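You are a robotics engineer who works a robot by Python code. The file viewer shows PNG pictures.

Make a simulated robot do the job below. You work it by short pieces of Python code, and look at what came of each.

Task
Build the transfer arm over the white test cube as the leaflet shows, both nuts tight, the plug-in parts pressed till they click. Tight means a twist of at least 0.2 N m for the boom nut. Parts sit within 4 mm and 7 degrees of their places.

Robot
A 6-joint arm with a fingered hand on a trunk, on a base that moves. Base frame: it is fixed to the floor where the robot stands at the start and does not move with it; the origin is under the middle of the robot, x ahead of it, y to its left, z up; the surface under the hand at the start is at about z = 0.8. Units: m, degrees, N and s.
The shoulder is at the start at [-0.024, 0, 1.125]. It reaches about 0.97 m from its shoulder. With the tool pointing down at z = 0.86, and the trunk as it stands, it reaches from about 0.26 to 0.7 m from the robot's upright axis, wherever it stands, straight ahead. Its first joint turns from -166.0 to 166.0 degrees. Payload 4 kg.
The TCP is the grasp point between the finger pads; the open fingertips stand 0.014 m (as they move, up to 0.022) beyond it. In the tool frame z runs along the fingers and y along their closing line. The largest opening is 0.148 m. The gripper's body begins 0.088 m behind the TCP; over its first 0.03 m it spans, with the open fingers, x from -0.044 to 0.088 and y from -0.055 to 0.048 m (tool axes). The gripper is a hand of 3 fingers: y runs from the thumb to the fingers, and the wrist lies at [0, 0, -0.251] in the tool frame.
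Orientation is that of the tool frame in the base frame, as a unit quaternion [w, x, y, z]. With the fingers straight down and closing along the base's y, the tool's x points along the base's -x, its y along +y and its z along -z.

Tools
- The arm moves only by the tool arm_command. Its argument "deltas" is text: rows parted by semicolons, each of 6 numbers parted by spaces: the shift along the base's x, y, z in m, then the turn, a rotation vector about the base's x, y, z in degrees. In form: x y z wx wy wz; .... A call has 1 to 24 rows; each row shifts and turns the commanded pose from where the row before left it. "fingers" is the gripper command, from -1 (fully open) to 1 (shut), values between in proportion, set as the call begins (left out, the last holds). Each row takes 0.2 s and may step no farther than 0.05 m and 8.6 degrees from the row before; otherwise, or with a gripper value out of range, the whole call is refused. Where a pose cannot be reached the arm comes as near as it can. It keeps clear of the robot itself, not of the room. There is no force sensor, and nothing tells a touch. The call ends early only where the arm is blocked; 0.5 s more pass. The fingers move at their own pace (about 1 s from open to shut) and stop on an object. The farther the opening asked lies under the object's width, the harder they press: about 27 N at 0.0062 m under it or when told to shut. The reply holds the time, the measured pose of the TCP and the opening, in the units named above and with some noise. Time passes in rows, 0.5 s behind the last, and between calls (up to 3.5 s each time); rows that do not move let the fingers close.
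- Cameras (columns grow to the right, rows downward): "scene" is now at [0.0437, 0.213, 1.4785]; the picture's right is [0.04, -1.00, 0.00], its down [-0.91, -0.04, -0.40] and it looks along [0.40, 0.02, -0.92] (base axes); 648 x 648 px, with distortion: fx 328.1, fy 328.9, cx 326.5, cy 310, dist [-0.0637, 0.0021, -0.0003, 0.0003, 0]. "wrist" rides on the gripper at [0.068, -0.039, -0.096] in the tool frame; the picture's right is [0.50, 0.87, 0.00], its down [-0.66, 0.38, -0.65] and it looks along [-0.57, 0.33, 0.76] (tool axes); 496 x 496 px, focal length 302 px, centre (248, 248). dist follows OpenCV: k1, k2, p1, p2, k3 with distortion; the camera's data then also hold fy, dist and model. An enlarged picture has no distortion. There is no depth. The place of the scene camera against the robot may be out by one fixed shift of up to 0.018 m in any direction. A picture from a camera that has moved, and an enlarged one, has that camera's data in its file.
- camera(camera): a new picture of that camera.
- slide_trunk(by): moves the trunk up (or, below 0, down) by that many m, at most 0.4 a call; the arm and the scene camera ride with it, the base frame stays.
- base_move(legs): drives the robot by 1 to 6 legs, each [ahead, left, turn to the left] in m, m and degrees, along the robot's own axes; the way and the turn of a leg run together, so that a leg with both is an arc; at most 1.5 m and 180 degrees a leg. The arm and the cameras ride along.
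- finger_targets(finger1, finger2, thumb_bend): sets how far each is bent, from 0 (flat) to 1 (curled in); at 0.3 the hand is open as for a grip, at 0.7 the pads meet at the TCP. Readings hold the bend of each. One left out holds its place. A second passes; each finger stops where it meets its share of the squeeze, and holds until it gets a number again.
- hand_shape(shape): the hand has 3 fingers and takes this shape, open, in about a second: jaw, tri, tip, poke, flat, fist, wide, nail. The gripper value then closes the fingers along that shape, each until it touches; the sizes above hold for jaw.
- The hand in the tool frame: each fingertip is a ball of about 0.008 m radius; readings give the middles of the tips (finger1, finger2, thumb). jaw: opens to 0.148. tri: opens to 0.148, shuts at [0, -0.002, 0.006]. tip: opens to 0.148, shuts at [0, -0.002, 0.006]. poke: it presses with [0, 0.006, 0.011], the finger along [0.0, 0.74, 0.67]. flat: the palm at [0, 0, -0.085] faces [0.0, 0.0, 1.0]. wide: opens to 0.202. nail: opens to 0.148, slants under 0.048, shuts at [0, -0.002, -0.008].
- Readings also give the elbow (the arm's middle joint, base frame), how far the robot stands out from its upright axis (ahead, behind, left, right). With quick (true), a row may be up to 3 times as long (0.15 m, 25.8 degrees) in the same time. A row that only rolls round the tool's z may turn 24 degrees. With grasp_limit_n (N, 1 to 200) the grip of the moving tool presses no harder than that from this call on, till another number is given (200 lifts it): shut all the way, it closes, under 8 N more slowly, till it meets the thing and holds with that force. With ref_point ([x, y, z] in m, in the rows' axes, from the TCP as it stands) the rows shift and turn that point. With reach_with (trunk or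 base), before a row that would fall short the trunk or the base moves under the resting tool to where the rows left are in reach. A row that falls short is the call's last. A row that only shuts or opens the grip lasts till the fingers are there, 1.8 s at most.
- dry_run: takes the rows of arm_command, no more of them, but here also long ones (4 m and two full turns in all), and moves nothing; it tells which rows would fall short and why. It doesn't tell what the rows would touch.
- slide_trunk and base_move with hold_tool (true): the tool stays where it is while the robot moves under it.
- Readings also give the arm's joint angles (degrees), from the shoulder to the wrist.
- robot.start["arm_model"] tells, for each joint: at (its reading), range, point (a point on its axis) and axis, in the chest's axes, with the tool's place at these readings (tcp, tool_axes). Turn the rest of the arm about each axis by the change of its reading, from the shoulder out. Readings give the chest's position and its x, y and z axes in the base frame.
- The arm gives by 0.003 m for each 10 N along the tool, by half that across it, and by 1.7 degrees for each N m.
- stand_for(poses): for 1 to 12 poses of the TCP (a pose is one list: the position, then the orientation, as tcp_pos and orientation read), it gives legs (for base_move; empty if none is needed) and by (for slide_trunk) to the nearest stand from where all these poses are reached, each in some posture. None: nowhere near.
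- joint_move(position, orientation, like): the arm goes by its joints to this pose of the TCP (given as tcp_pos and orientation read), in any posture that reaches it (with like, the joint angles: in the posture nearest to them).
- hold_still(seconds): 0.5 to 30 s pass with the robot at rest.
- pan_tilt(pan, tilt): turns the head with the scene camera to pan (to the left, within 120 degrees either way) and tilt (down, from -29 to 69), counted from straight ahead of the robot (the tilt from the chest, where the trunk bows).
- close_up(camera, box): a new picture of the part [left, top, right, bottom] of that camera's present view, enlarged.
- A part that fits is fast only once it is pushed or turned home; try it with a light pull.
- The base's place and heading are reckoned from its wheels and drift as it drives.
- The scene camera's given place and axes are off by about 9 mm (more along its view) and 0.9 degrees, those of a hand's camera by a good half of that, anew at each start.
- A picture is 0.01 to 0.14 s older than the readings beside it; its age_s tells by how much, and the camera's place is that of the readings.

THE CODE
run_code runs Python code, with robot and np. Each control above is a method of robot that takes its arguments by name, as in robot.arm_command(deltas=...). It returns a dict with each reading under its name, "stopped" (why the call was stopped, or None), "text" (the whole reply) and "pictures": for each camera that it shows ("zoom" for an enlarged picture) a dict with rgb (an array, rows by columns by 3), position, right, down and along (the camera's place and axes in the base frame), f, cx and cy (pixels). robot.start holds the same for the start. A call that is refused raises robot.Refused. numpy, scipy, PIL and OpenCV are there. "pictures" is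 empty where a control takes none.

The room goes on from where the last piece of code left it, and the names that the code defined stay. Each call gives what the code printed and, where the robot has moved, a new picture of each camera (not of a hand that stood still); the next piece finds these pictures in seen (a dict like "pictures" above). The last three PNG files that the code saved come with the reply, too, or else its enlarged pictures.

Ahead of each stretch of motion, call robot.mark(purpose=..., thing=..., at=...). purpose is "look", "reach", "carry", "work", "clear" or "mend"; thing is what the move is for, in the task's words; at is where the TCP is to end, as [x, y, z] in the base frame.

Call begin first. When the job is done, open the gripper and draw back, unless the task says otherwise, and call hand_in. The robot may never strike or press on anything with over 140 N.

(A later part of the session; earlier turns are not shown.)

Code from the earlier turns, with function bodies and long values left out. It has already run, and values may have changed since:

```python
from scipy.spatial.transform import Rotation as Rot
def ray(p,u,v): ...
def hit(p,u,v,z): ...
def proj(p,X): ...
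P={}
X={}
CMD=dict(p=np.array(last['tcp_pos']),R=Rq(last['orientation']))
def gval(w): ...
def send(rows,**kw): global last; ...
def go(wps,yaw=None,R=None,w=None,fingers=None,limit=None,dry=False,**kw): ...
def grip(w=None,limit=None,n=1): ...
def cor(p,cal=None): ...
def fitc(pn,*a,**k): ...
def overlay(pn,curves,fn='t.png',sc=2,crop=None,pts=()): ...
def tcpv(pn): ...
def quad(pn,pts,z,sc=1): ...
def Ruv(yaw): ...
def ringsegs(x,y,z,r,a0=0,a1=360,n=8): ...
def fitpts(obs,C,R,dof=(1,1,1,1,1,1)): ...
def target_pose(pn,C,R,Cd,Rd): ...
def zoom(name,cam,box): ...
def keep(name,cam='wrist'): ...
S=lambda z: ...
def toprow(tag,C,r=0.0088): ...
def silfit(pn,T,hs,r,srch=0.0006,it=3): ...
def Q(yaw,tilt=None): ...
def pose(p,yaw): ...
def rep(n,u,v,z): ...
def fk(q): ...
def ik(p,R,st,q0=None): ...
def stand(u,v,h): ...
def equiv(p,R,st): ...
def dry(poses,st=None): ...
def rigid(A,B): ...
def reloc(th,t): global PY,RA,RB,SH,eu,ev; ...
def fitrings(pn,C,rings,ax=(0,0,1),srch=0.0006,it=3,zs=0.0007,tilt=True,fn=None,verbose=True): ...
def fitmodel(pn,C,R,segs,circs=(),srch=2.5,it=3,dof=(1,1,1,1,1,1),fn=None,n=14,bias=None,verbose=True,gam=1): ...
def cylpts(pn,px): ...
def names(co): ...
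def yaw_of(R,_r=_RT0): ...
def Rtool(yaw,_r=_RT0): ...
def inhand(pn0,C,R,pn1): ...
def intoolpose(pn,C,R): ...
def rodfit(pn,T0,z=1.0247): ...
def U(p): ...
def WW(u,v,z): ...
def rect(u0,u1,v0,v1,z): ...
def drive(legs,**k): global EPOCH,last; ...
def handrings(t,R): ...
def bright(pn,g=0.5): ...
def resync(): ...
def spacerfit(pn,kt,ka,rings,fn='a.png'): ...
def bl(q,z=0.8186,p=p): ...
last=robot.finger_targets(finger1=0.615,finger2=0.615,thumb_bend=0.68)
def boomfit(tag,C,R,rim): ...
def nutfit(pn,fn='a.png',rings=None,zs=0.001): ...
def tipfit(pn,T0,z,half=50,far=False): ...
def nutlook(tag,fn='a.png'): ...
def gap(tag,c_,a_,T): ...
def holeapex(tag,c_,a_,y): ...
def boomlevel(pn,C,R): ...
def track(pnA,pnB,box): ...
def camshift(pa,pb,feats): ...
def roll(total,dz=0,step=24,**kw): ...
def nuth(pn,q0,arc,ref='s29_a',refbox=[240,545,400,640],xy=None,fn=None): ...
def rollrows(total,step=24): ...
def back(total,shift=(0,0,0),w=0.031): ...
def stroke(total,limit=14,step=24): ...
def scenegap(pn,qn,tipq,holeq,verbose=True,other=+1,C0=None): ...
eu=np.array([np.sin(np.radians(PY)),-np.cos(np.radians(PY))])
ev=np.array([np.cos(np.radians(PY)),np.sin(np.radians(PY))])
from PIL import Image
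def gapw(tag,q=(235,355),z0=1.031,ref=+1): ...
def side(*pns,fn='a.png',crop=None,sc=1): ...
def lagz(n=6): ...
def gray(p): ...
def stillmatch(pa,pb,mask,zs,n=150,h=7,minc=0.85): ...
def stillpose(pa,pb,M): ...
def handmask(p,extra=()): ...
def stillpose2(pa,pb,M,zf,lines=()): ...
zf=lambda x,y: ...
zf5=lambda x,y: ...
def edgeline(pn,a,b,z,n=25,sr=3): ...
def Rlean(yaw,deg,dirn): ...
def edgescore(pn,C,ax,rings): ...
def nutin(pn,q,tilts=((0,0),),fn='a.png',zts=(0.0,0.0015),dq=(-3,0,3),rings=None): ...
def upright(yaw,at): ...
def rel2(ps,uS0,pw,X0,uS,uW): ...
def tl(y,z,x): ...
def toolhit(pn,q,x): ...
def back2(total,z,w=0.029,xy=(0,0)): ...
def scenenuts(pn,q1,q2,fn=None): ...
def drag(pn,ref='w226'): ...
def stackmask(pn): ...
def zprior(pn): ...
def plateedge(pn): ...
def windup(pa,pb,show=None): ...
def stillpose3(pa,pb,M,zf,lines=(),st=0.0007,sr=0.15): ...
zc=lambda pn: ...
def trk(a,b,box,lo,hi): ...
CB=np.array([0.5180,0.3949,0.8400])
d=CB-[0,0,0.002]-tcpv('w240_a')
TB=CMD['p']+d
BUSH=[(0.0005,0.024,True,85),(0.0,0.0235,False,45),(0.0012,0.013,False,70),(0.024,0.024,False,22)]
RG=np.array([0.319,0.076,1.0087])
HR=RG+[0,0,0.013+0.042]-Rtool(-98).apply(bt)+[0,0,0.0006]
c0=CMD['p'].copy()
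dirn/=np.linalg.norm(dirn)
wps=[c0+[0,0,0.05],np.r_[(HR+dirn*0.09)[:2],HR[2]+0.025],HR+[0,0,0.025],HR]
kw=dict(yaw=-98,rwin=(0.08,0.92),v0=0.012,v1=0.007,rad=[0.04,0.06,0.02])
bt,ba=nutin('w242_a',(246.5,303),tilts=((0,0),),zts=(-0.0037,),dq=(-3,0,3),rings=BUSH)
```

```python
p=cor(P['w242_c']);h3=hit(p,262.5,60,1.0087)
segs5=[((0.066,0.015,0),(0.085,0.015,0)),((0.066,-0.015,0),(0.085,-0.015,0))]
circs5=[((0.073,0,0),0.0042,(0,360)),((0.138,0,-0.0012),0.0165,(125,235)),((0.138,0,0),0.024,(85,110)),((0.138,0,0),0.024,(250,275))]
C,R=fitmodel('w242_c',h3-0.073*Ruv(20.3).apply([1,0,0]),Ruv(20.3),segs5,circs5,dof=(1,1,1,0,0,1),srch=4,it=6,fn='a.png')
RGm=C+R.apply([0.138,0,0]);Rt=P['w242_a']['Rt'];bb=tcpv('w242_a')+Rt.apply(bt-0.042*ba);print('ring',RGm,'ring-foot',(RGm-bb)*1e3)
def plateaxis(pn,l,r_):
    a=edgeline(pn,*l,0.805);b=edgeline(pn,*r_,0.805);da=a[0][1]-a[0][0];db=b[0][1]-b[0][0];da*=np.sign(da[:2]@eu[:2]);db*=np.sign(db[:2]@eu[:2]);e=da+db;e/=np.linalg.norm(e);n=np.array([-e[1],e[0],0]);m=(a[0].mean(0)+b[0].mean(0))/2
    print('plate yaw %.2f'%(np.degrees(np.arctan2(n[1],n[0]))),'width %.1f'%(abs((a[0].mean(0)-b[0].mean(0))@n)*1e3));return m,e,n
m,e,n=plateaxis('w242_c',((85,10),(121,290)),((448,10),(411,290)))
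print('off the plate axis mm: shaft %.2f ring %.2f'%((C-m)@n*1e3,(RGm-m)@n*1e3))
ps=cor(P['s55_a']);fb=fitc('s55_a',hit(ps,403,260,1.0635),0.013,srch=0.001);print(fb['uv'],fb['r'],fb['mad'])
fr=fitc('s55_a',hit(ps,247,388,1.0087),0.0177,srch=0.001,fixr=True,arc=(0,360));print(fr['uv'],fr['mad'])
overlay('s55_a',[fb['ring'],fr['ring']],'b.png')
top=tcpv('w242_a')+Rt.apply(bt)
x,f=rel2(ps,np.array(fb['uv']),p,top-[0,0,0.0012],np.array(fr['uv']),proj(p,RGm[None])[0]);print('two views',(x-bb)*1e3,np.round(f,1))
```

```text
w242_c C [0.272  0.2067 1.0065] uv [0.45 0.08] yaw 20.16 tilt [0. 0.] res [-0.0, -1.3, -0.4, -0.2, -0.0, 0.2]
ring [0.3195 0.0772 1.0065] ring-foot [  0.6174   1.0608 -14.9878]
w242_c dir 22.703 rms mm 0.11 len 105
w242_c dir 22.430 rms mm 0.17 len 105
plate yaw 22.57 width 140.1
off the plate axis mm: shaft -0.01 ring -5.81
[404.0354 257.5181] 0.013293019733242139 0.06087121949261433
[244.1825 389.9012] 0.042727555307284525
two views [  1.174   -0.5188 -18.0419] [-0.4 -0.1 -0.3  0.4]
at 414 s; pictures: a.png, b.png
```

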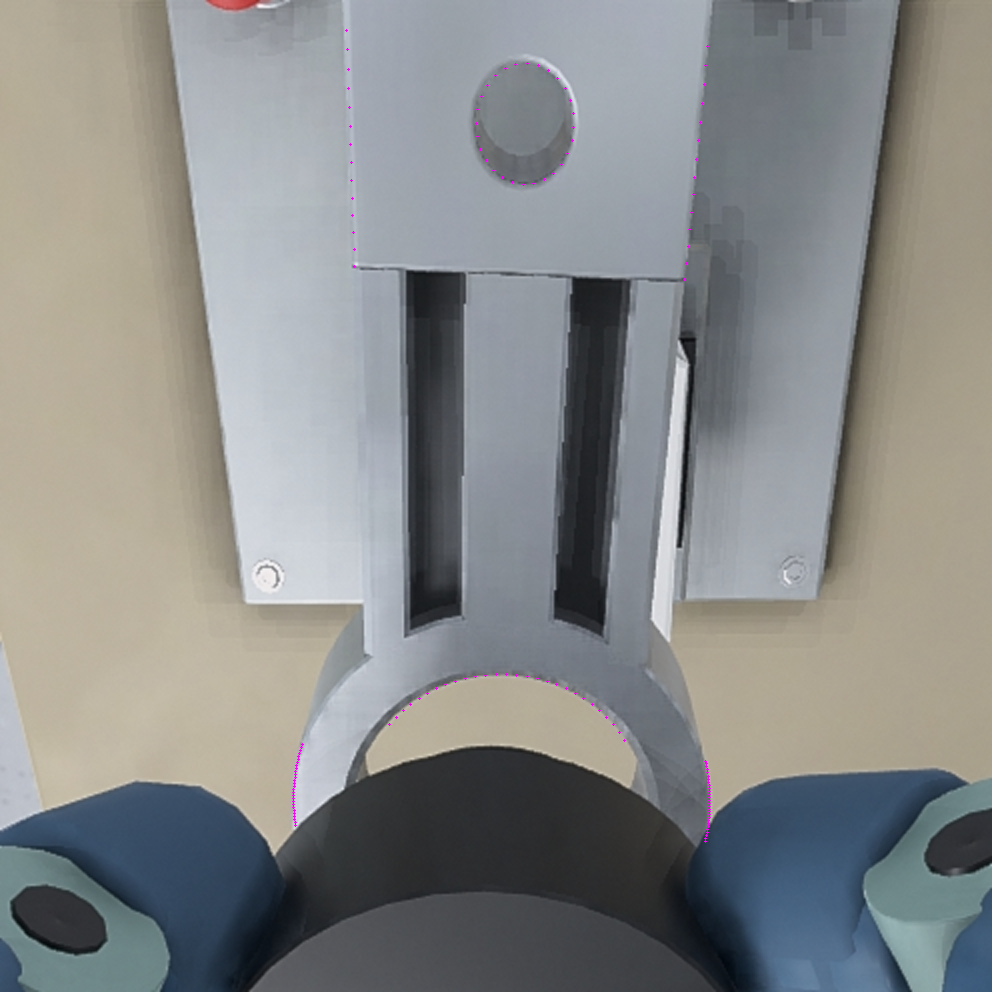

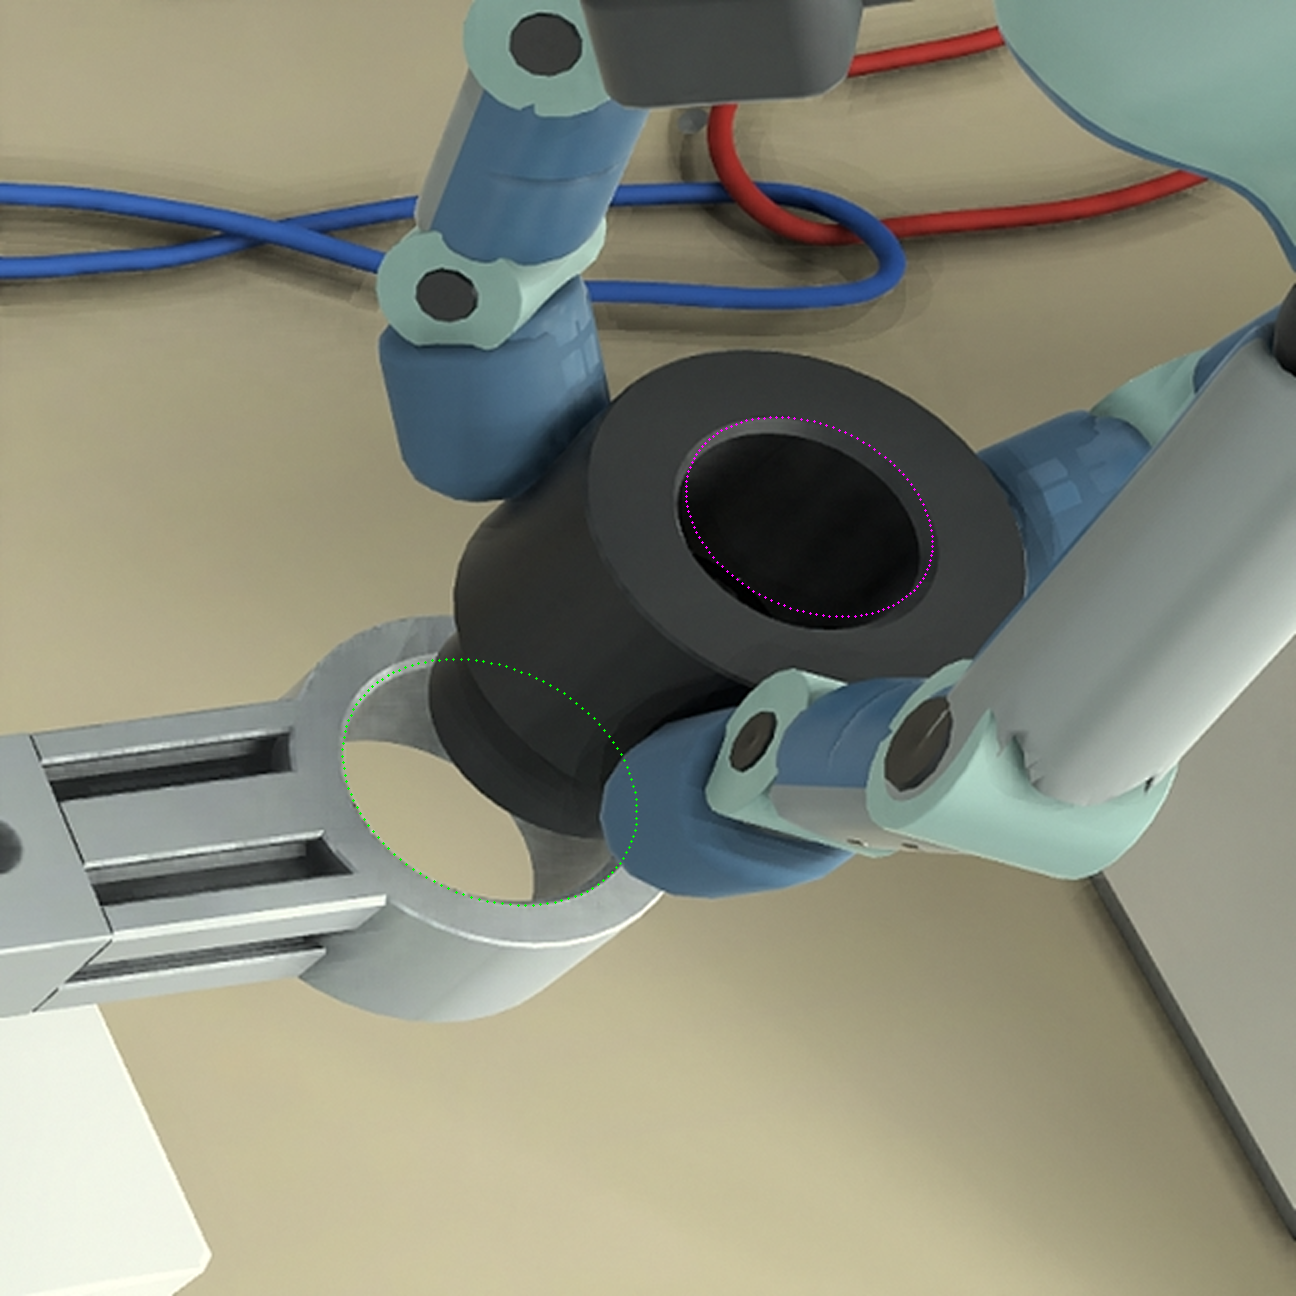

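```python
ps=cor(P['s55_a'])
c1=hit(ps,403,262,1.0635)
cb,_=fitmodel('s55_a',c1,Rot.identity(),[],[((0,0,-0.0005),0.024,(-50,55)),((0,0,-0.0012),0.013,(-100,20)),((0,0,0),0.0142,(100,190)),((0,0,-0.024),0.024,(60,100)),((0,0,-0.0415),0.016,(90,170))],dof=(1,1,0,0,0,0),srch=4,it=5,fn='a.png')
c2=hit(ps,244,390,1.0085)
cr,_=fitmodel('s55_a',c2,Rot.identity(),[],[((0,0,-0.0005),0.024,(25,65)),((0,0,-0.0012),0.0165,(110,200)),((0,0,-0.0005),0.024,(165,215)),((0,0,-0.02),0.024,(150,195))],dof=(1,1,0,0,0,0),srch=4,it=5,fn='b.png')
print('ring-bush at 55 mm',(cr-cb)*1e3)
uS0=proj(ps,cb[None])[0];uS=proj(ps,cr[None])[0]
for dz in (0,-0.0007):
    d_=ray(cor(P['w242_a']),*proj(cor(P['w242_a']),top[None])[0]);t2=top+d_*dz/d_[2]
    x,f=rel2(ps,uS0,cor(P['w242_c']),t2,uS,proj(cor(P['w242_c']),RGm[None])[0]);print('two views, ring-top',(x-t2)*1e3,np.round(f,1))
```

```text
s55_a C [0.3185 0.0766 1.0635] uv [138.23 -10.6 ] yaw 90.00 tilt [0. 0.] res [-0.2, 0.0, -0.8, 0.3, -0.1]
s55_a C [0.3193 0.0772 1.0085] uv [138.03  -9.57] yaw 90.00 tilt [0. 0.] res [0.0, -1.3, -0.4, 0.2]
ring-bush at 55 mm [  0.8659   0.6051 -55.    ]
two views, ring-top [  0.3755   1.4929 -54.2539] [-1.7 -0.5 -1.1  1.6]
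two views, ring-top [  0.2873   1.6147 -54.2546] [-2.  -0.6 -1.3  1.8]
at 414 s; pictures: a.png, b.png
```

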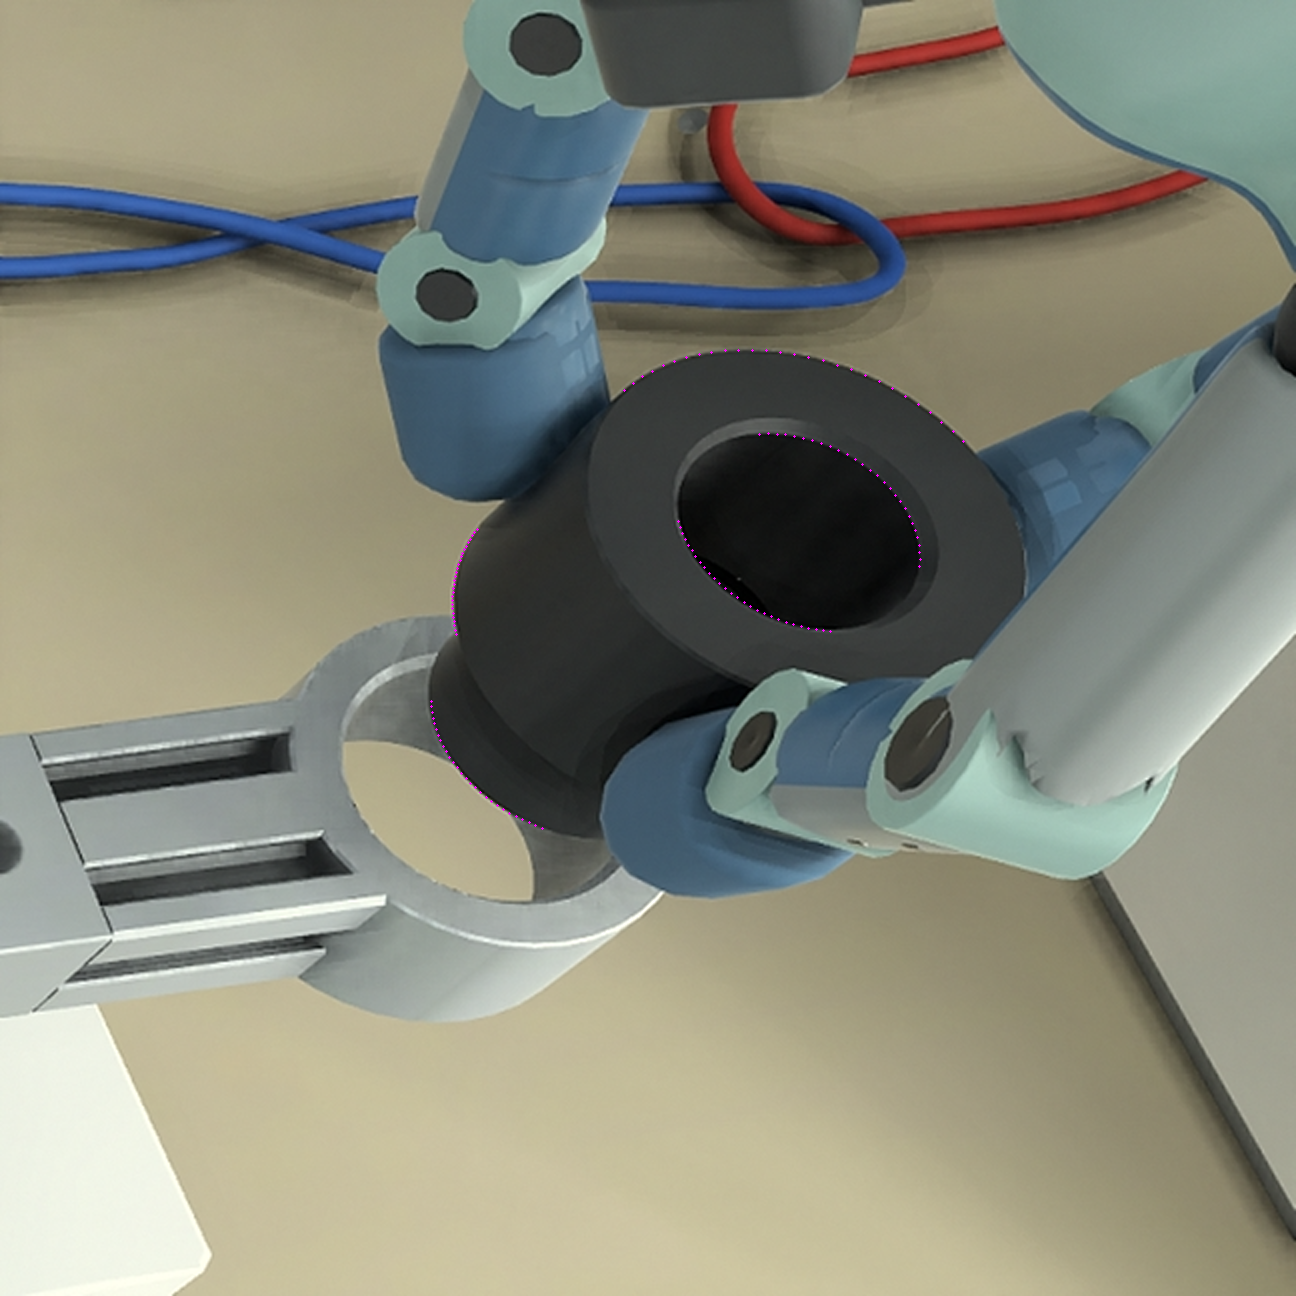

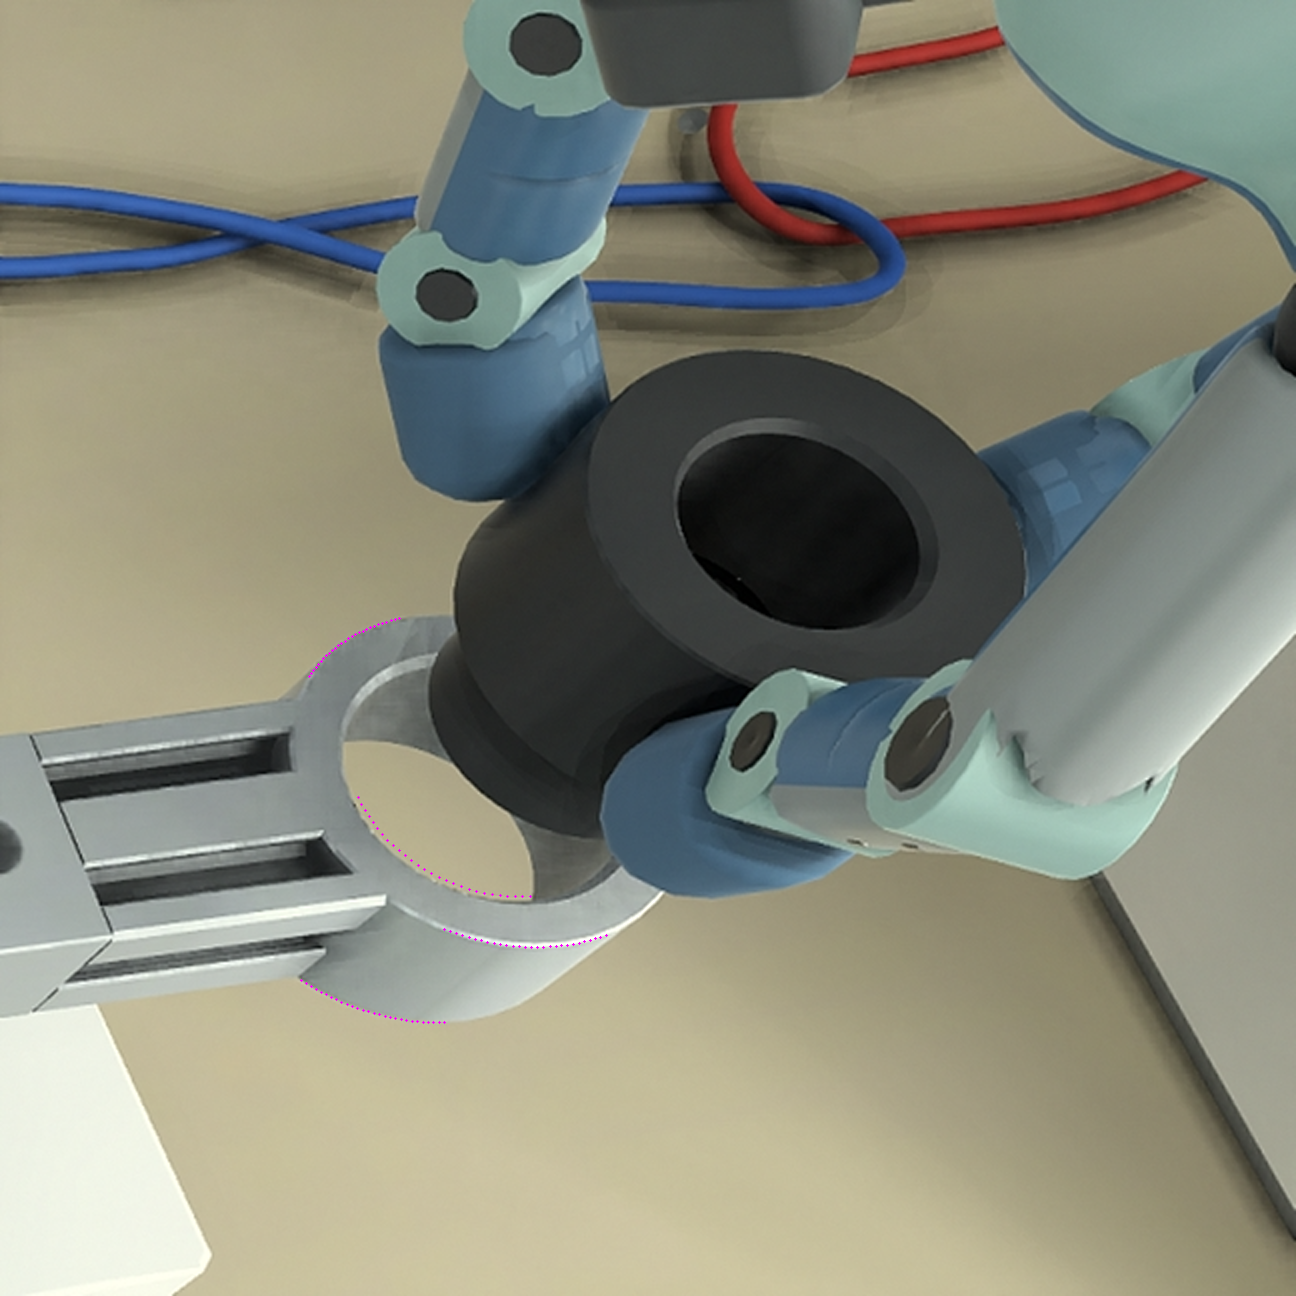

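```python
r=send([[0.0006,0.0011,-0.004,0,0,0]]+[[0,0,z,0,0,0] for z in (-0.005,-0.004,-0.003,-0.003,-0.002)])
zoom('w243_a','wrist',[163,140,323,300]);zoom('w243_c','wrist',[140,0,350,210]);zoom('s56_a','scene',[510,200,600,290])
side('s55_a','s56_a',fn='b.png',sc=1.2)
nutin('w243_a',(246.5,303),tilts=((0,0),),zts=(-0.0037,),dq=(-3,0,3),rings=BUSH)
```

```text
tcp [0.3181 0.0775 1.0374] err mm [-1.5  0.9 -2.2] yaw -97.87 tilt [0. 0.] roterr [0.   0.   0.13] w 0.0439 stopped None
score 0.27 in tool [ 0.58 -0.09 -3.84] [ 0.62 -0.66] top [0.319  0.0774 1.0427] lean [-0.62  0.58]
at 416 s; pictures: scene, wrist, b.png, a.png
```

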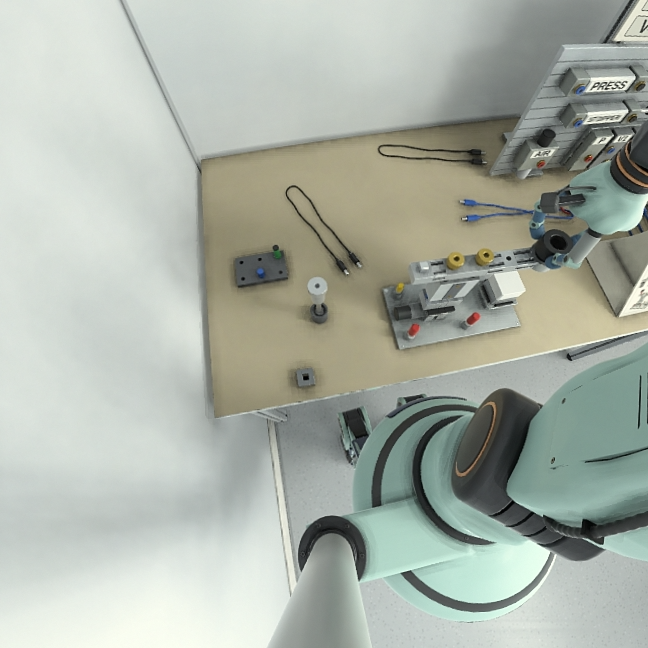

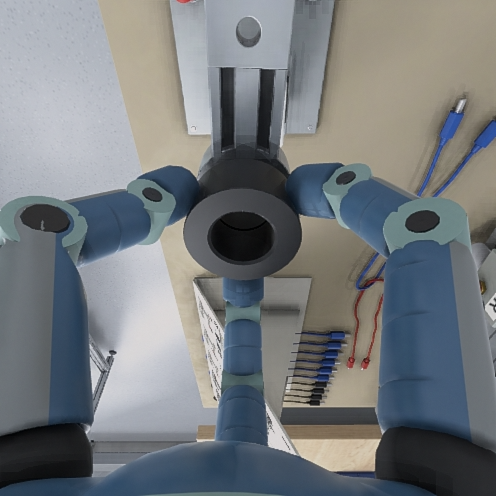

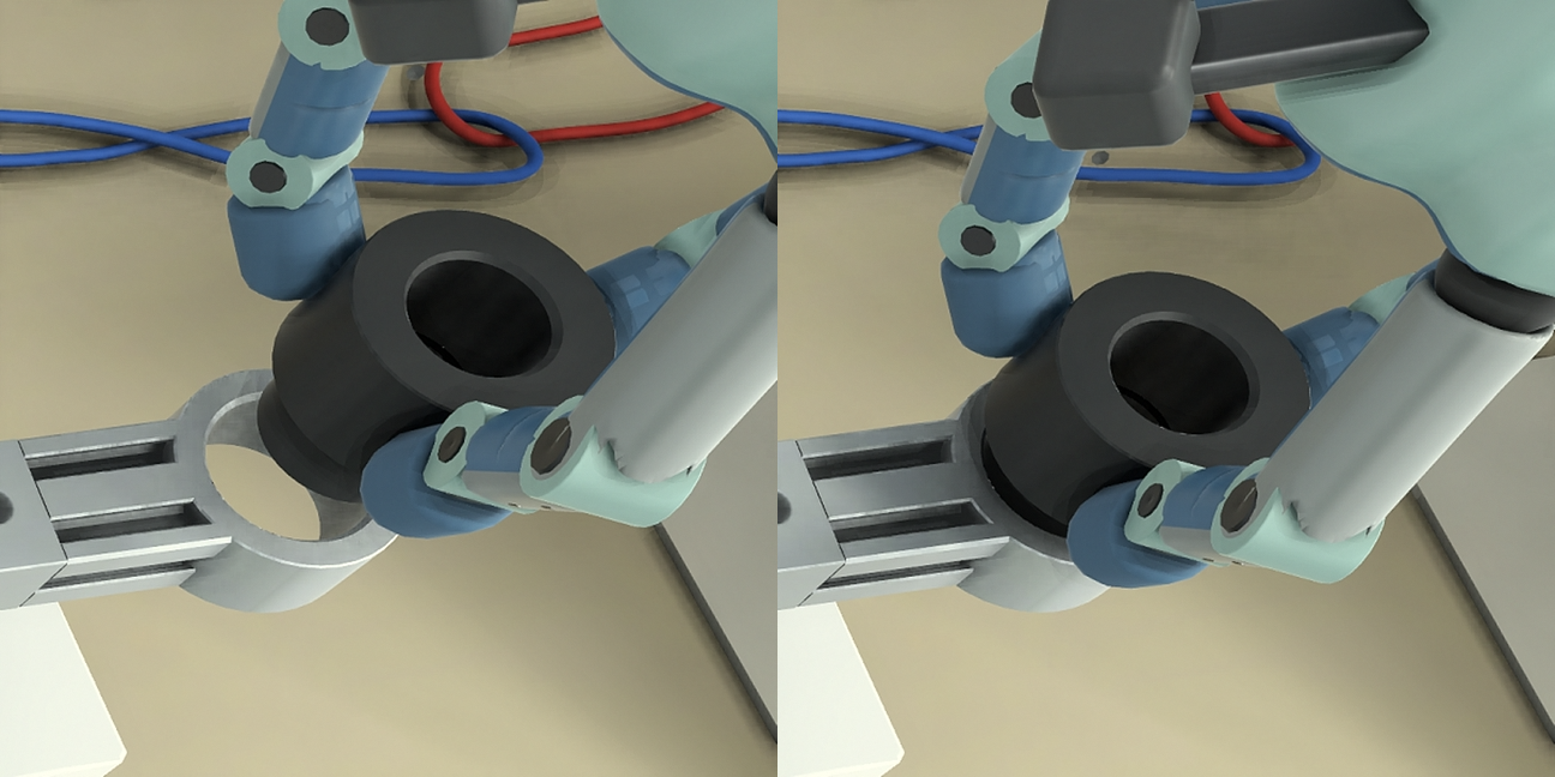

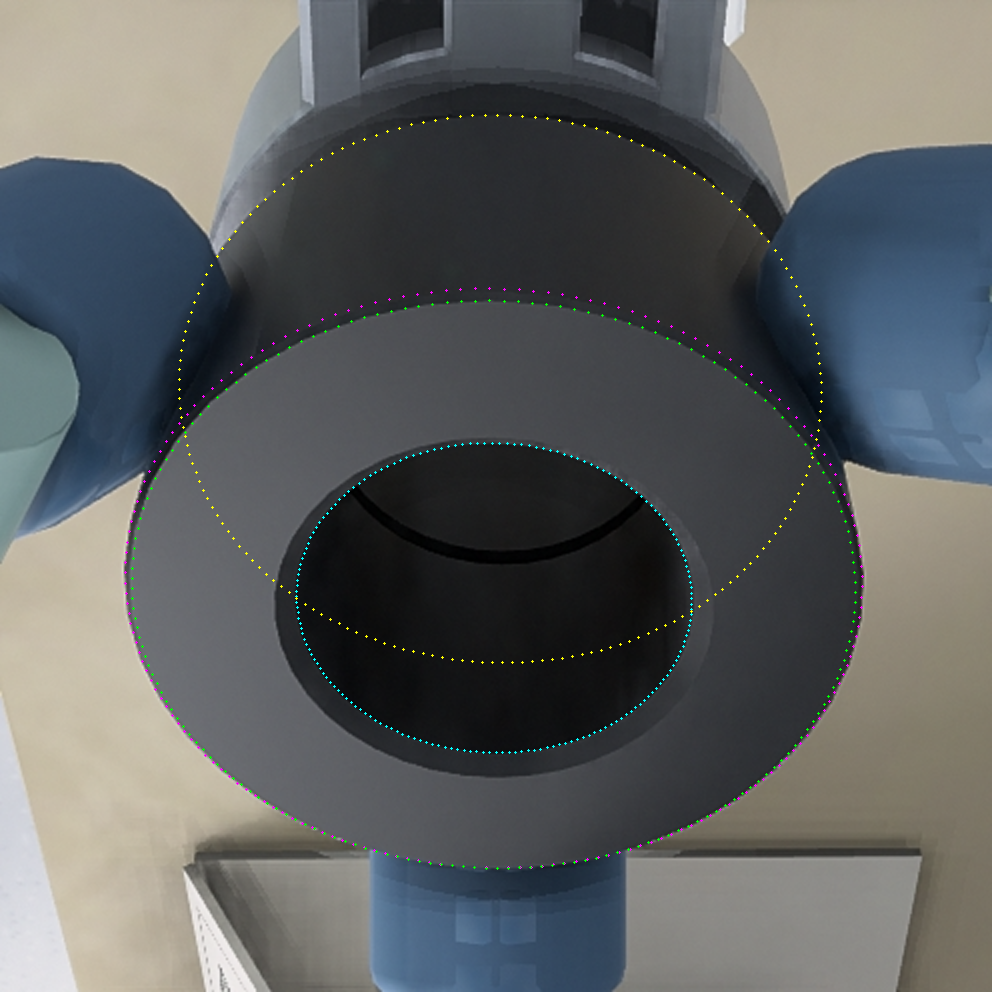

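```python
nv=np.array([np.cos(np.radians(21.4)),np.sin(np.radians(21.4)),0])
robot.mark(purpose='carry',thing='black bush',at=[float(x) for x in CMD['p']+nv*0.0063-[0,0,0.01]])
r=send([list(nv*a+[0,0,z])+[0,0,w_] for a,z,w_ in ((0.0015,-0.002,0.6),(0.002,-0.0025,0.8),(0.0018,-0.0025,0.7),(0.001,-0.002,0.3))])
zoom('w244_a','wrist',[163,140,323,300]);zoom('w244_c','wrist',[140,0,350,210]);zoom('s57_a','scene',[510,200,600,290])
side('s56_a','s57_a',fn='b.png',sc=1.2);side('w243_c','w244_c',fn='c.png',sc=1.6)
nutin('w244_a',(246.5,303),tilts=((0,0),),zts=(-0.0037,),dq=(-3,0,3),rings=BUSH)
```

```text
tcp [0.325  0.079  1.0275] err mm [-0.4  0.1 -3.1] yaw -95.75 tilt [-0.24  0.09] roterr [ 0.09  0.24 -0.15] w 0.0437 stopped None
score 0.51 in tool [ 0.99 -0.02 -4.69] [-0.3   0.61] top [0.3252 0.0799 1.034 ] lean [ 0.57 -0.47]
at 417 s; pictures: scene, wrist, b.png, c.png, a.png
```

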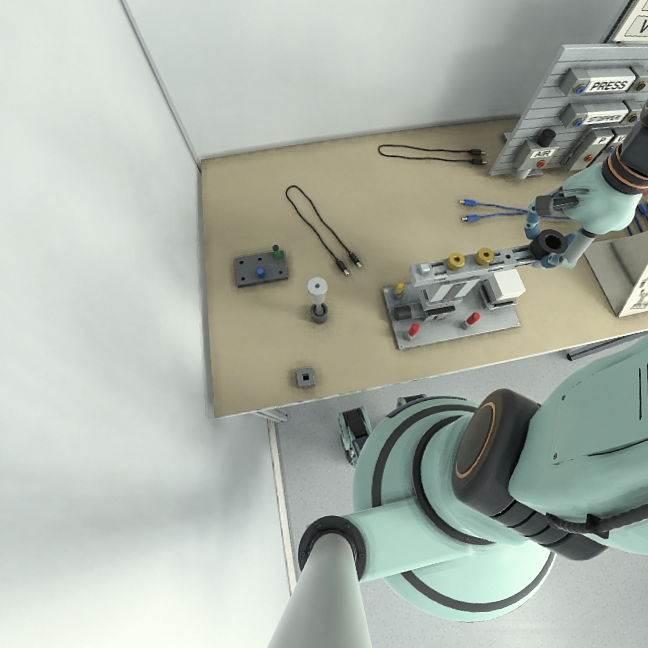

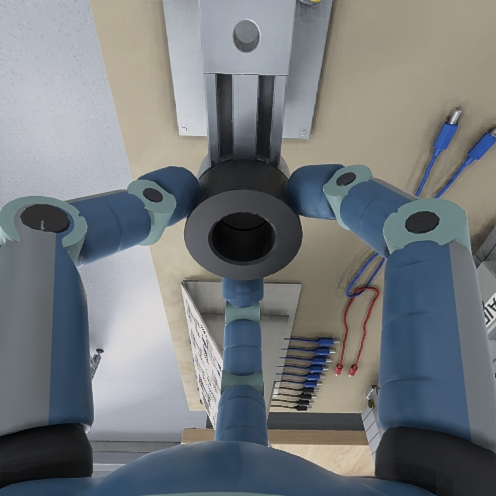

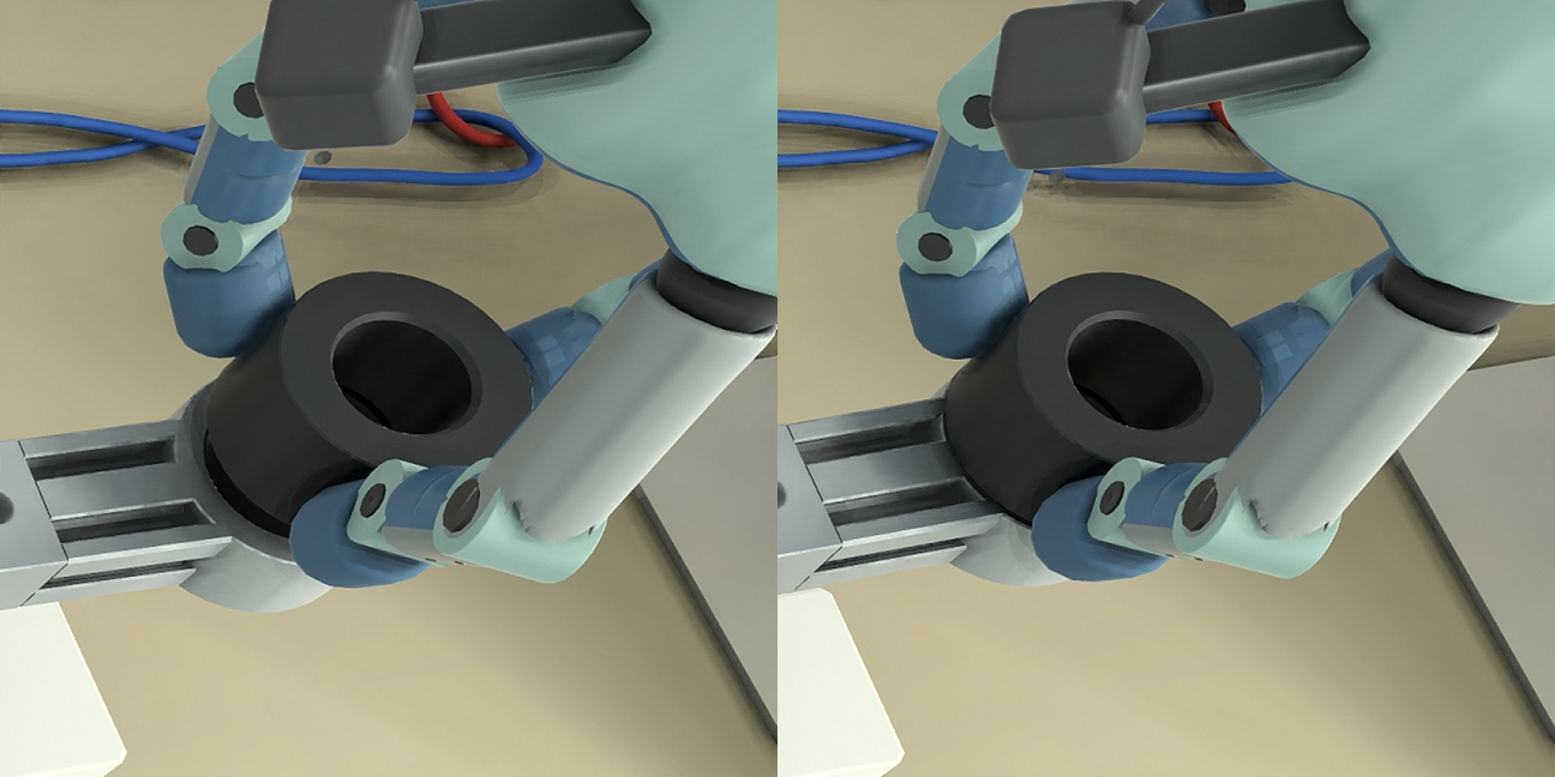

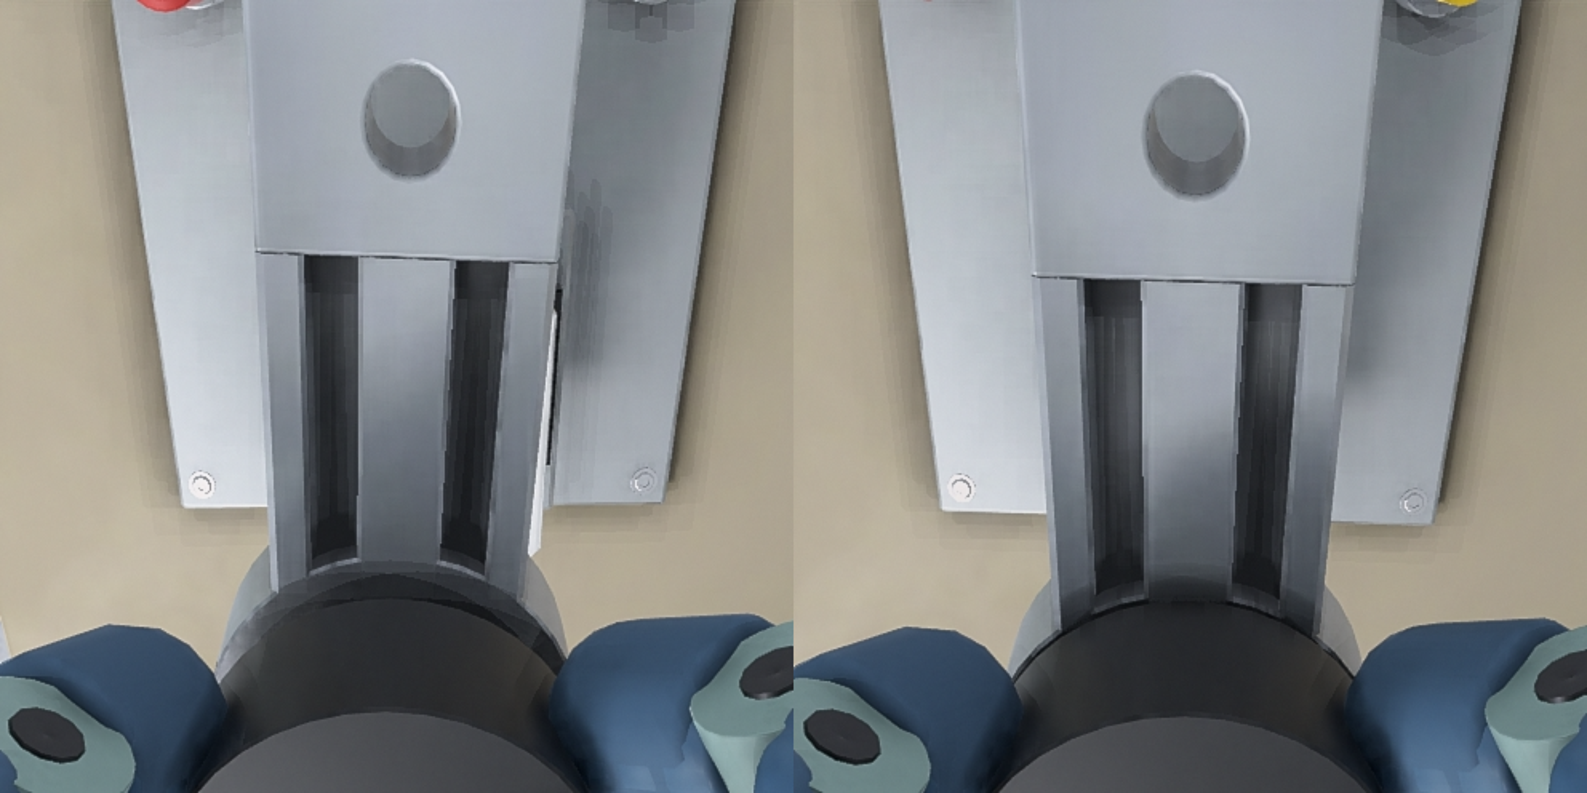

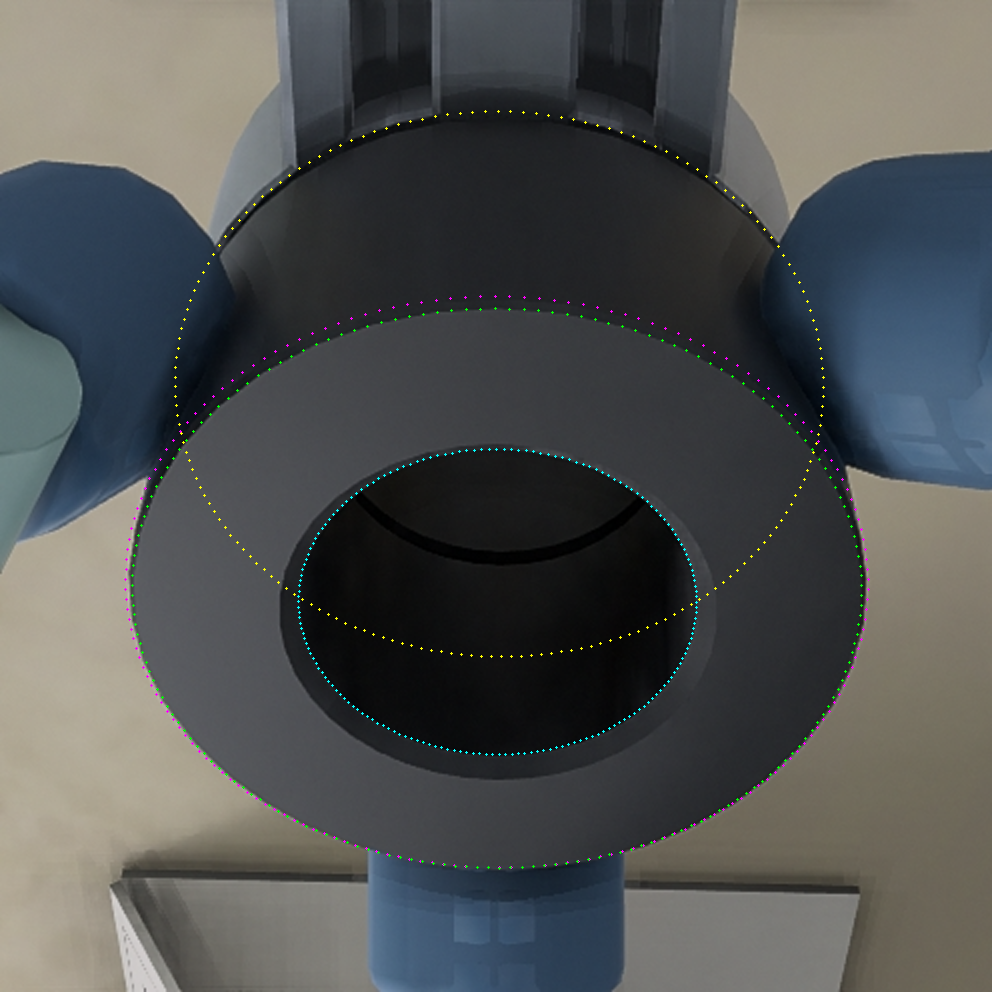

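```python
def boomvsplate(pn,q3,l,r_,yaw0=22.4,fn='a.png',ring=True):
    p=cor(P[pn]);h3=hit(p,*q3,1.0087)
    sg=[((0.063,0.015,0),(0.085,0.015,0)),((0.063,-0.015,0),(0.085,-0.015,0)),((0.088,0.015,0),(0.116,0.015,0)),((0.088,-0.015,0),(0.116,-0.015,0))]
    C,R=fitmodel(pn,h3-0.073*Ruv(yaw0).apply([1,0,0]),Ruv(yaw0),sg,[((0.073,0,0),0.0044,(0,360))],dof=(1,1,1,0,0,1),srch=3,it=6,fn=fn)
    m,e,n=plateaxis(pn,l,r_);print('off the plate axis mm: shaft %.2f hole %.2f ring %.2f'%tuple((C+R.apply([u,0,0])-m)@n*1e3 for u in (0,0.073,0.138)));return C,R
C,R=boomvsplate('w244_c',(252,84),((55,10),(91,300)),((454,10),(406,305)))
print(last['robot x, y, heading'],last['stands out'],last['joint angles'])
```

```text
w244_c C [0.2716 0.2071 1.0076] uv [ 0.01 -0.1 ] yaw 22.73 tilt [0. 0.] res [0.1, 0.7, -0.0, -0.1, 0.6]
w244_c dir 22.651 rms mm 0.12 len 101
w244_c dir 22.525 rms mm 0.05 len 103
plate yaw 22.59 width 140.4
off the plate axis mm: shaft 0.12 hole 0.30 ring 0.46
[0.0047, 0.1808, 23.8] [0.313, 0.278, 0.343, 0.288] [41.2, 0.3, 0.0, 128.3, 7.0, 46.0, -16.4]
at 417 s; pictures: a.png
```

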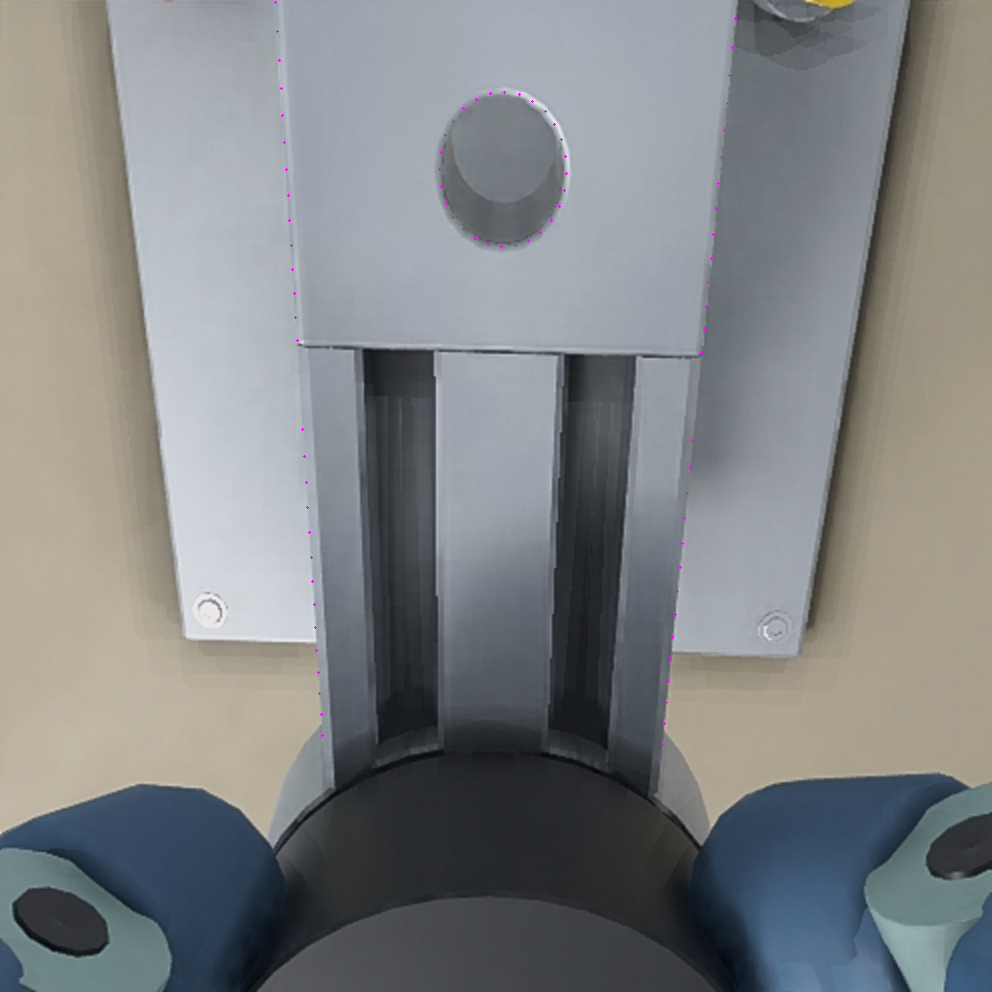

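```python
CW,SU,BP,GP=X['cwHole'],X['suc'],X['blueP'],X['green'];RGn=np.array([0.3248,0.0798,1.0087]);PEG=np.array([0.2716,0.2071,1.0087])+Ruv(22.6).apply([-0.073,0,0]);H3=np.array([0.2716,0.2071,1.0087])+Ruv(22.6).apply([0.073,0,0])
at=lambda p,z:np.r_[p[:2],z]
for st in [(-0.082,-0.35,23.8),(-0.082,-0.37,23.8),(-0.082,-0.35,32),(-0.082,-0.36,39),(-0.11,-0.36,30)]:
    s_=stand(*st);ya=-66
    a=dry([(at(PEG,1.12),ya),(at(CW,0.95),ya),(at(CW,0.822),ya),(at(CW,1.0),ya),(at(PEG,1.09),ya),(at(PEG,1.03),ya)],s_)
    b=dry([(at(PEG,1.12),ya),(at(SU,1.02),ya),(at(SU,0.94),ya),(at(SU,1.1),ya),(at(PEG+np.r_[ev*0.1,0],1.21),ya),(at(RGn,1.215),-98),(at(RGn,1.04),-98)],s_)
    c=dry([(at(PEG,1.12),ya),(at(BP,0.9),ya),(at(BP,0.825),ya),(at(GP,0.84),ya),(at(H3,1.1),ya),(at(H3,1.04),ya)],s_)
    print(st,'\n  ',a[:170],'\n  ',b[:170],'\n  ',c[:170])
```

```text
(-0.082, -0.35, 23.8) 
   every row is in reach 
   every row is in reach 
   every row is in reach
(-0.082, -0.37, 23.8) 
   every row is in reach 
   every row is in reach 
   every row is in reach
(-0.082, -0.35, 32) 
   every row is in reach 
   every row is in reach 
   every row is in reach
(-0.082, -0.36, 39) 
   every row is in reach 
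   every row is in reach 
   every row is in reach
(-0.11, -0.36, 30) 
   every row is in reach 
   every row is in reach 
   every row is in reach
at 417 s; pictures: scene, wrist
```

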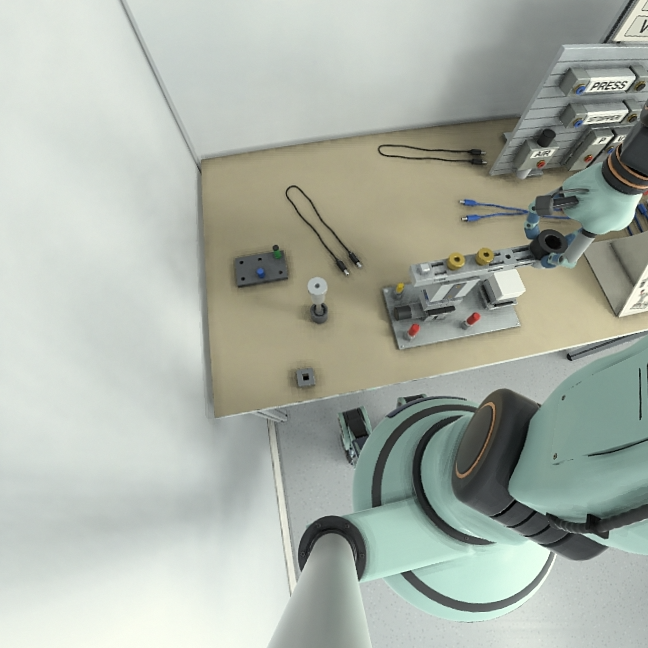

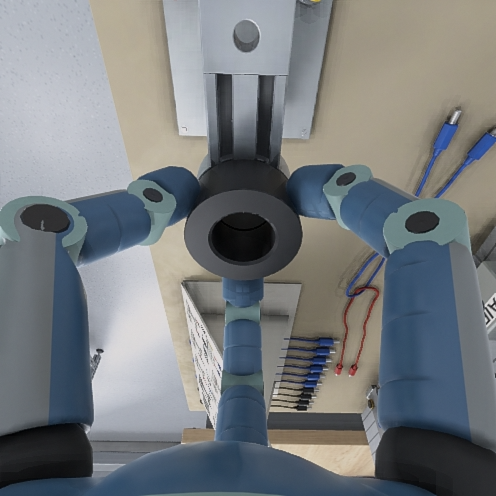

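```python
robot.mark(purpose='clear',thing='black bush',at=[float(CMD['p'][0]),float(CMD['p'][1]),1.085])
r=send([[0]*6,[0,0,0.008,0,0,0],[0,0,0.016,0,0,0],[0,0,0.018,0,0,0],[0,0,0.012,0,0,0]],fingers=gval(0.058))
keep('w245');zoom('w245_c','wrist',[140,0,350,210]);keep('s58','scene')
BOXS={'pl':[375,245,565,435],'left':[225,235,395,405]}
zoom('s58_a','scene',BOXS['pl']);zoom('s58_b','scene',BOXS['left'])
Image.fromarray(P['w245_c']['rgb']).resize((992,992),Image.BICUBIC).save('a.png');side('s58_a','s58_b',fn='b.png',sc=1.3)
```

```text
tcp [0.3248 0.0786 1.083 ] err mm [-0.6 -0.3 -1.6] yaw -95.75 tilt [-0.08  0.08] roterr [ 0.08  0.08 -0.15] w 0.0594 stopped None
at 419 s; pictures: scene, wrist, a.png, b.png
```

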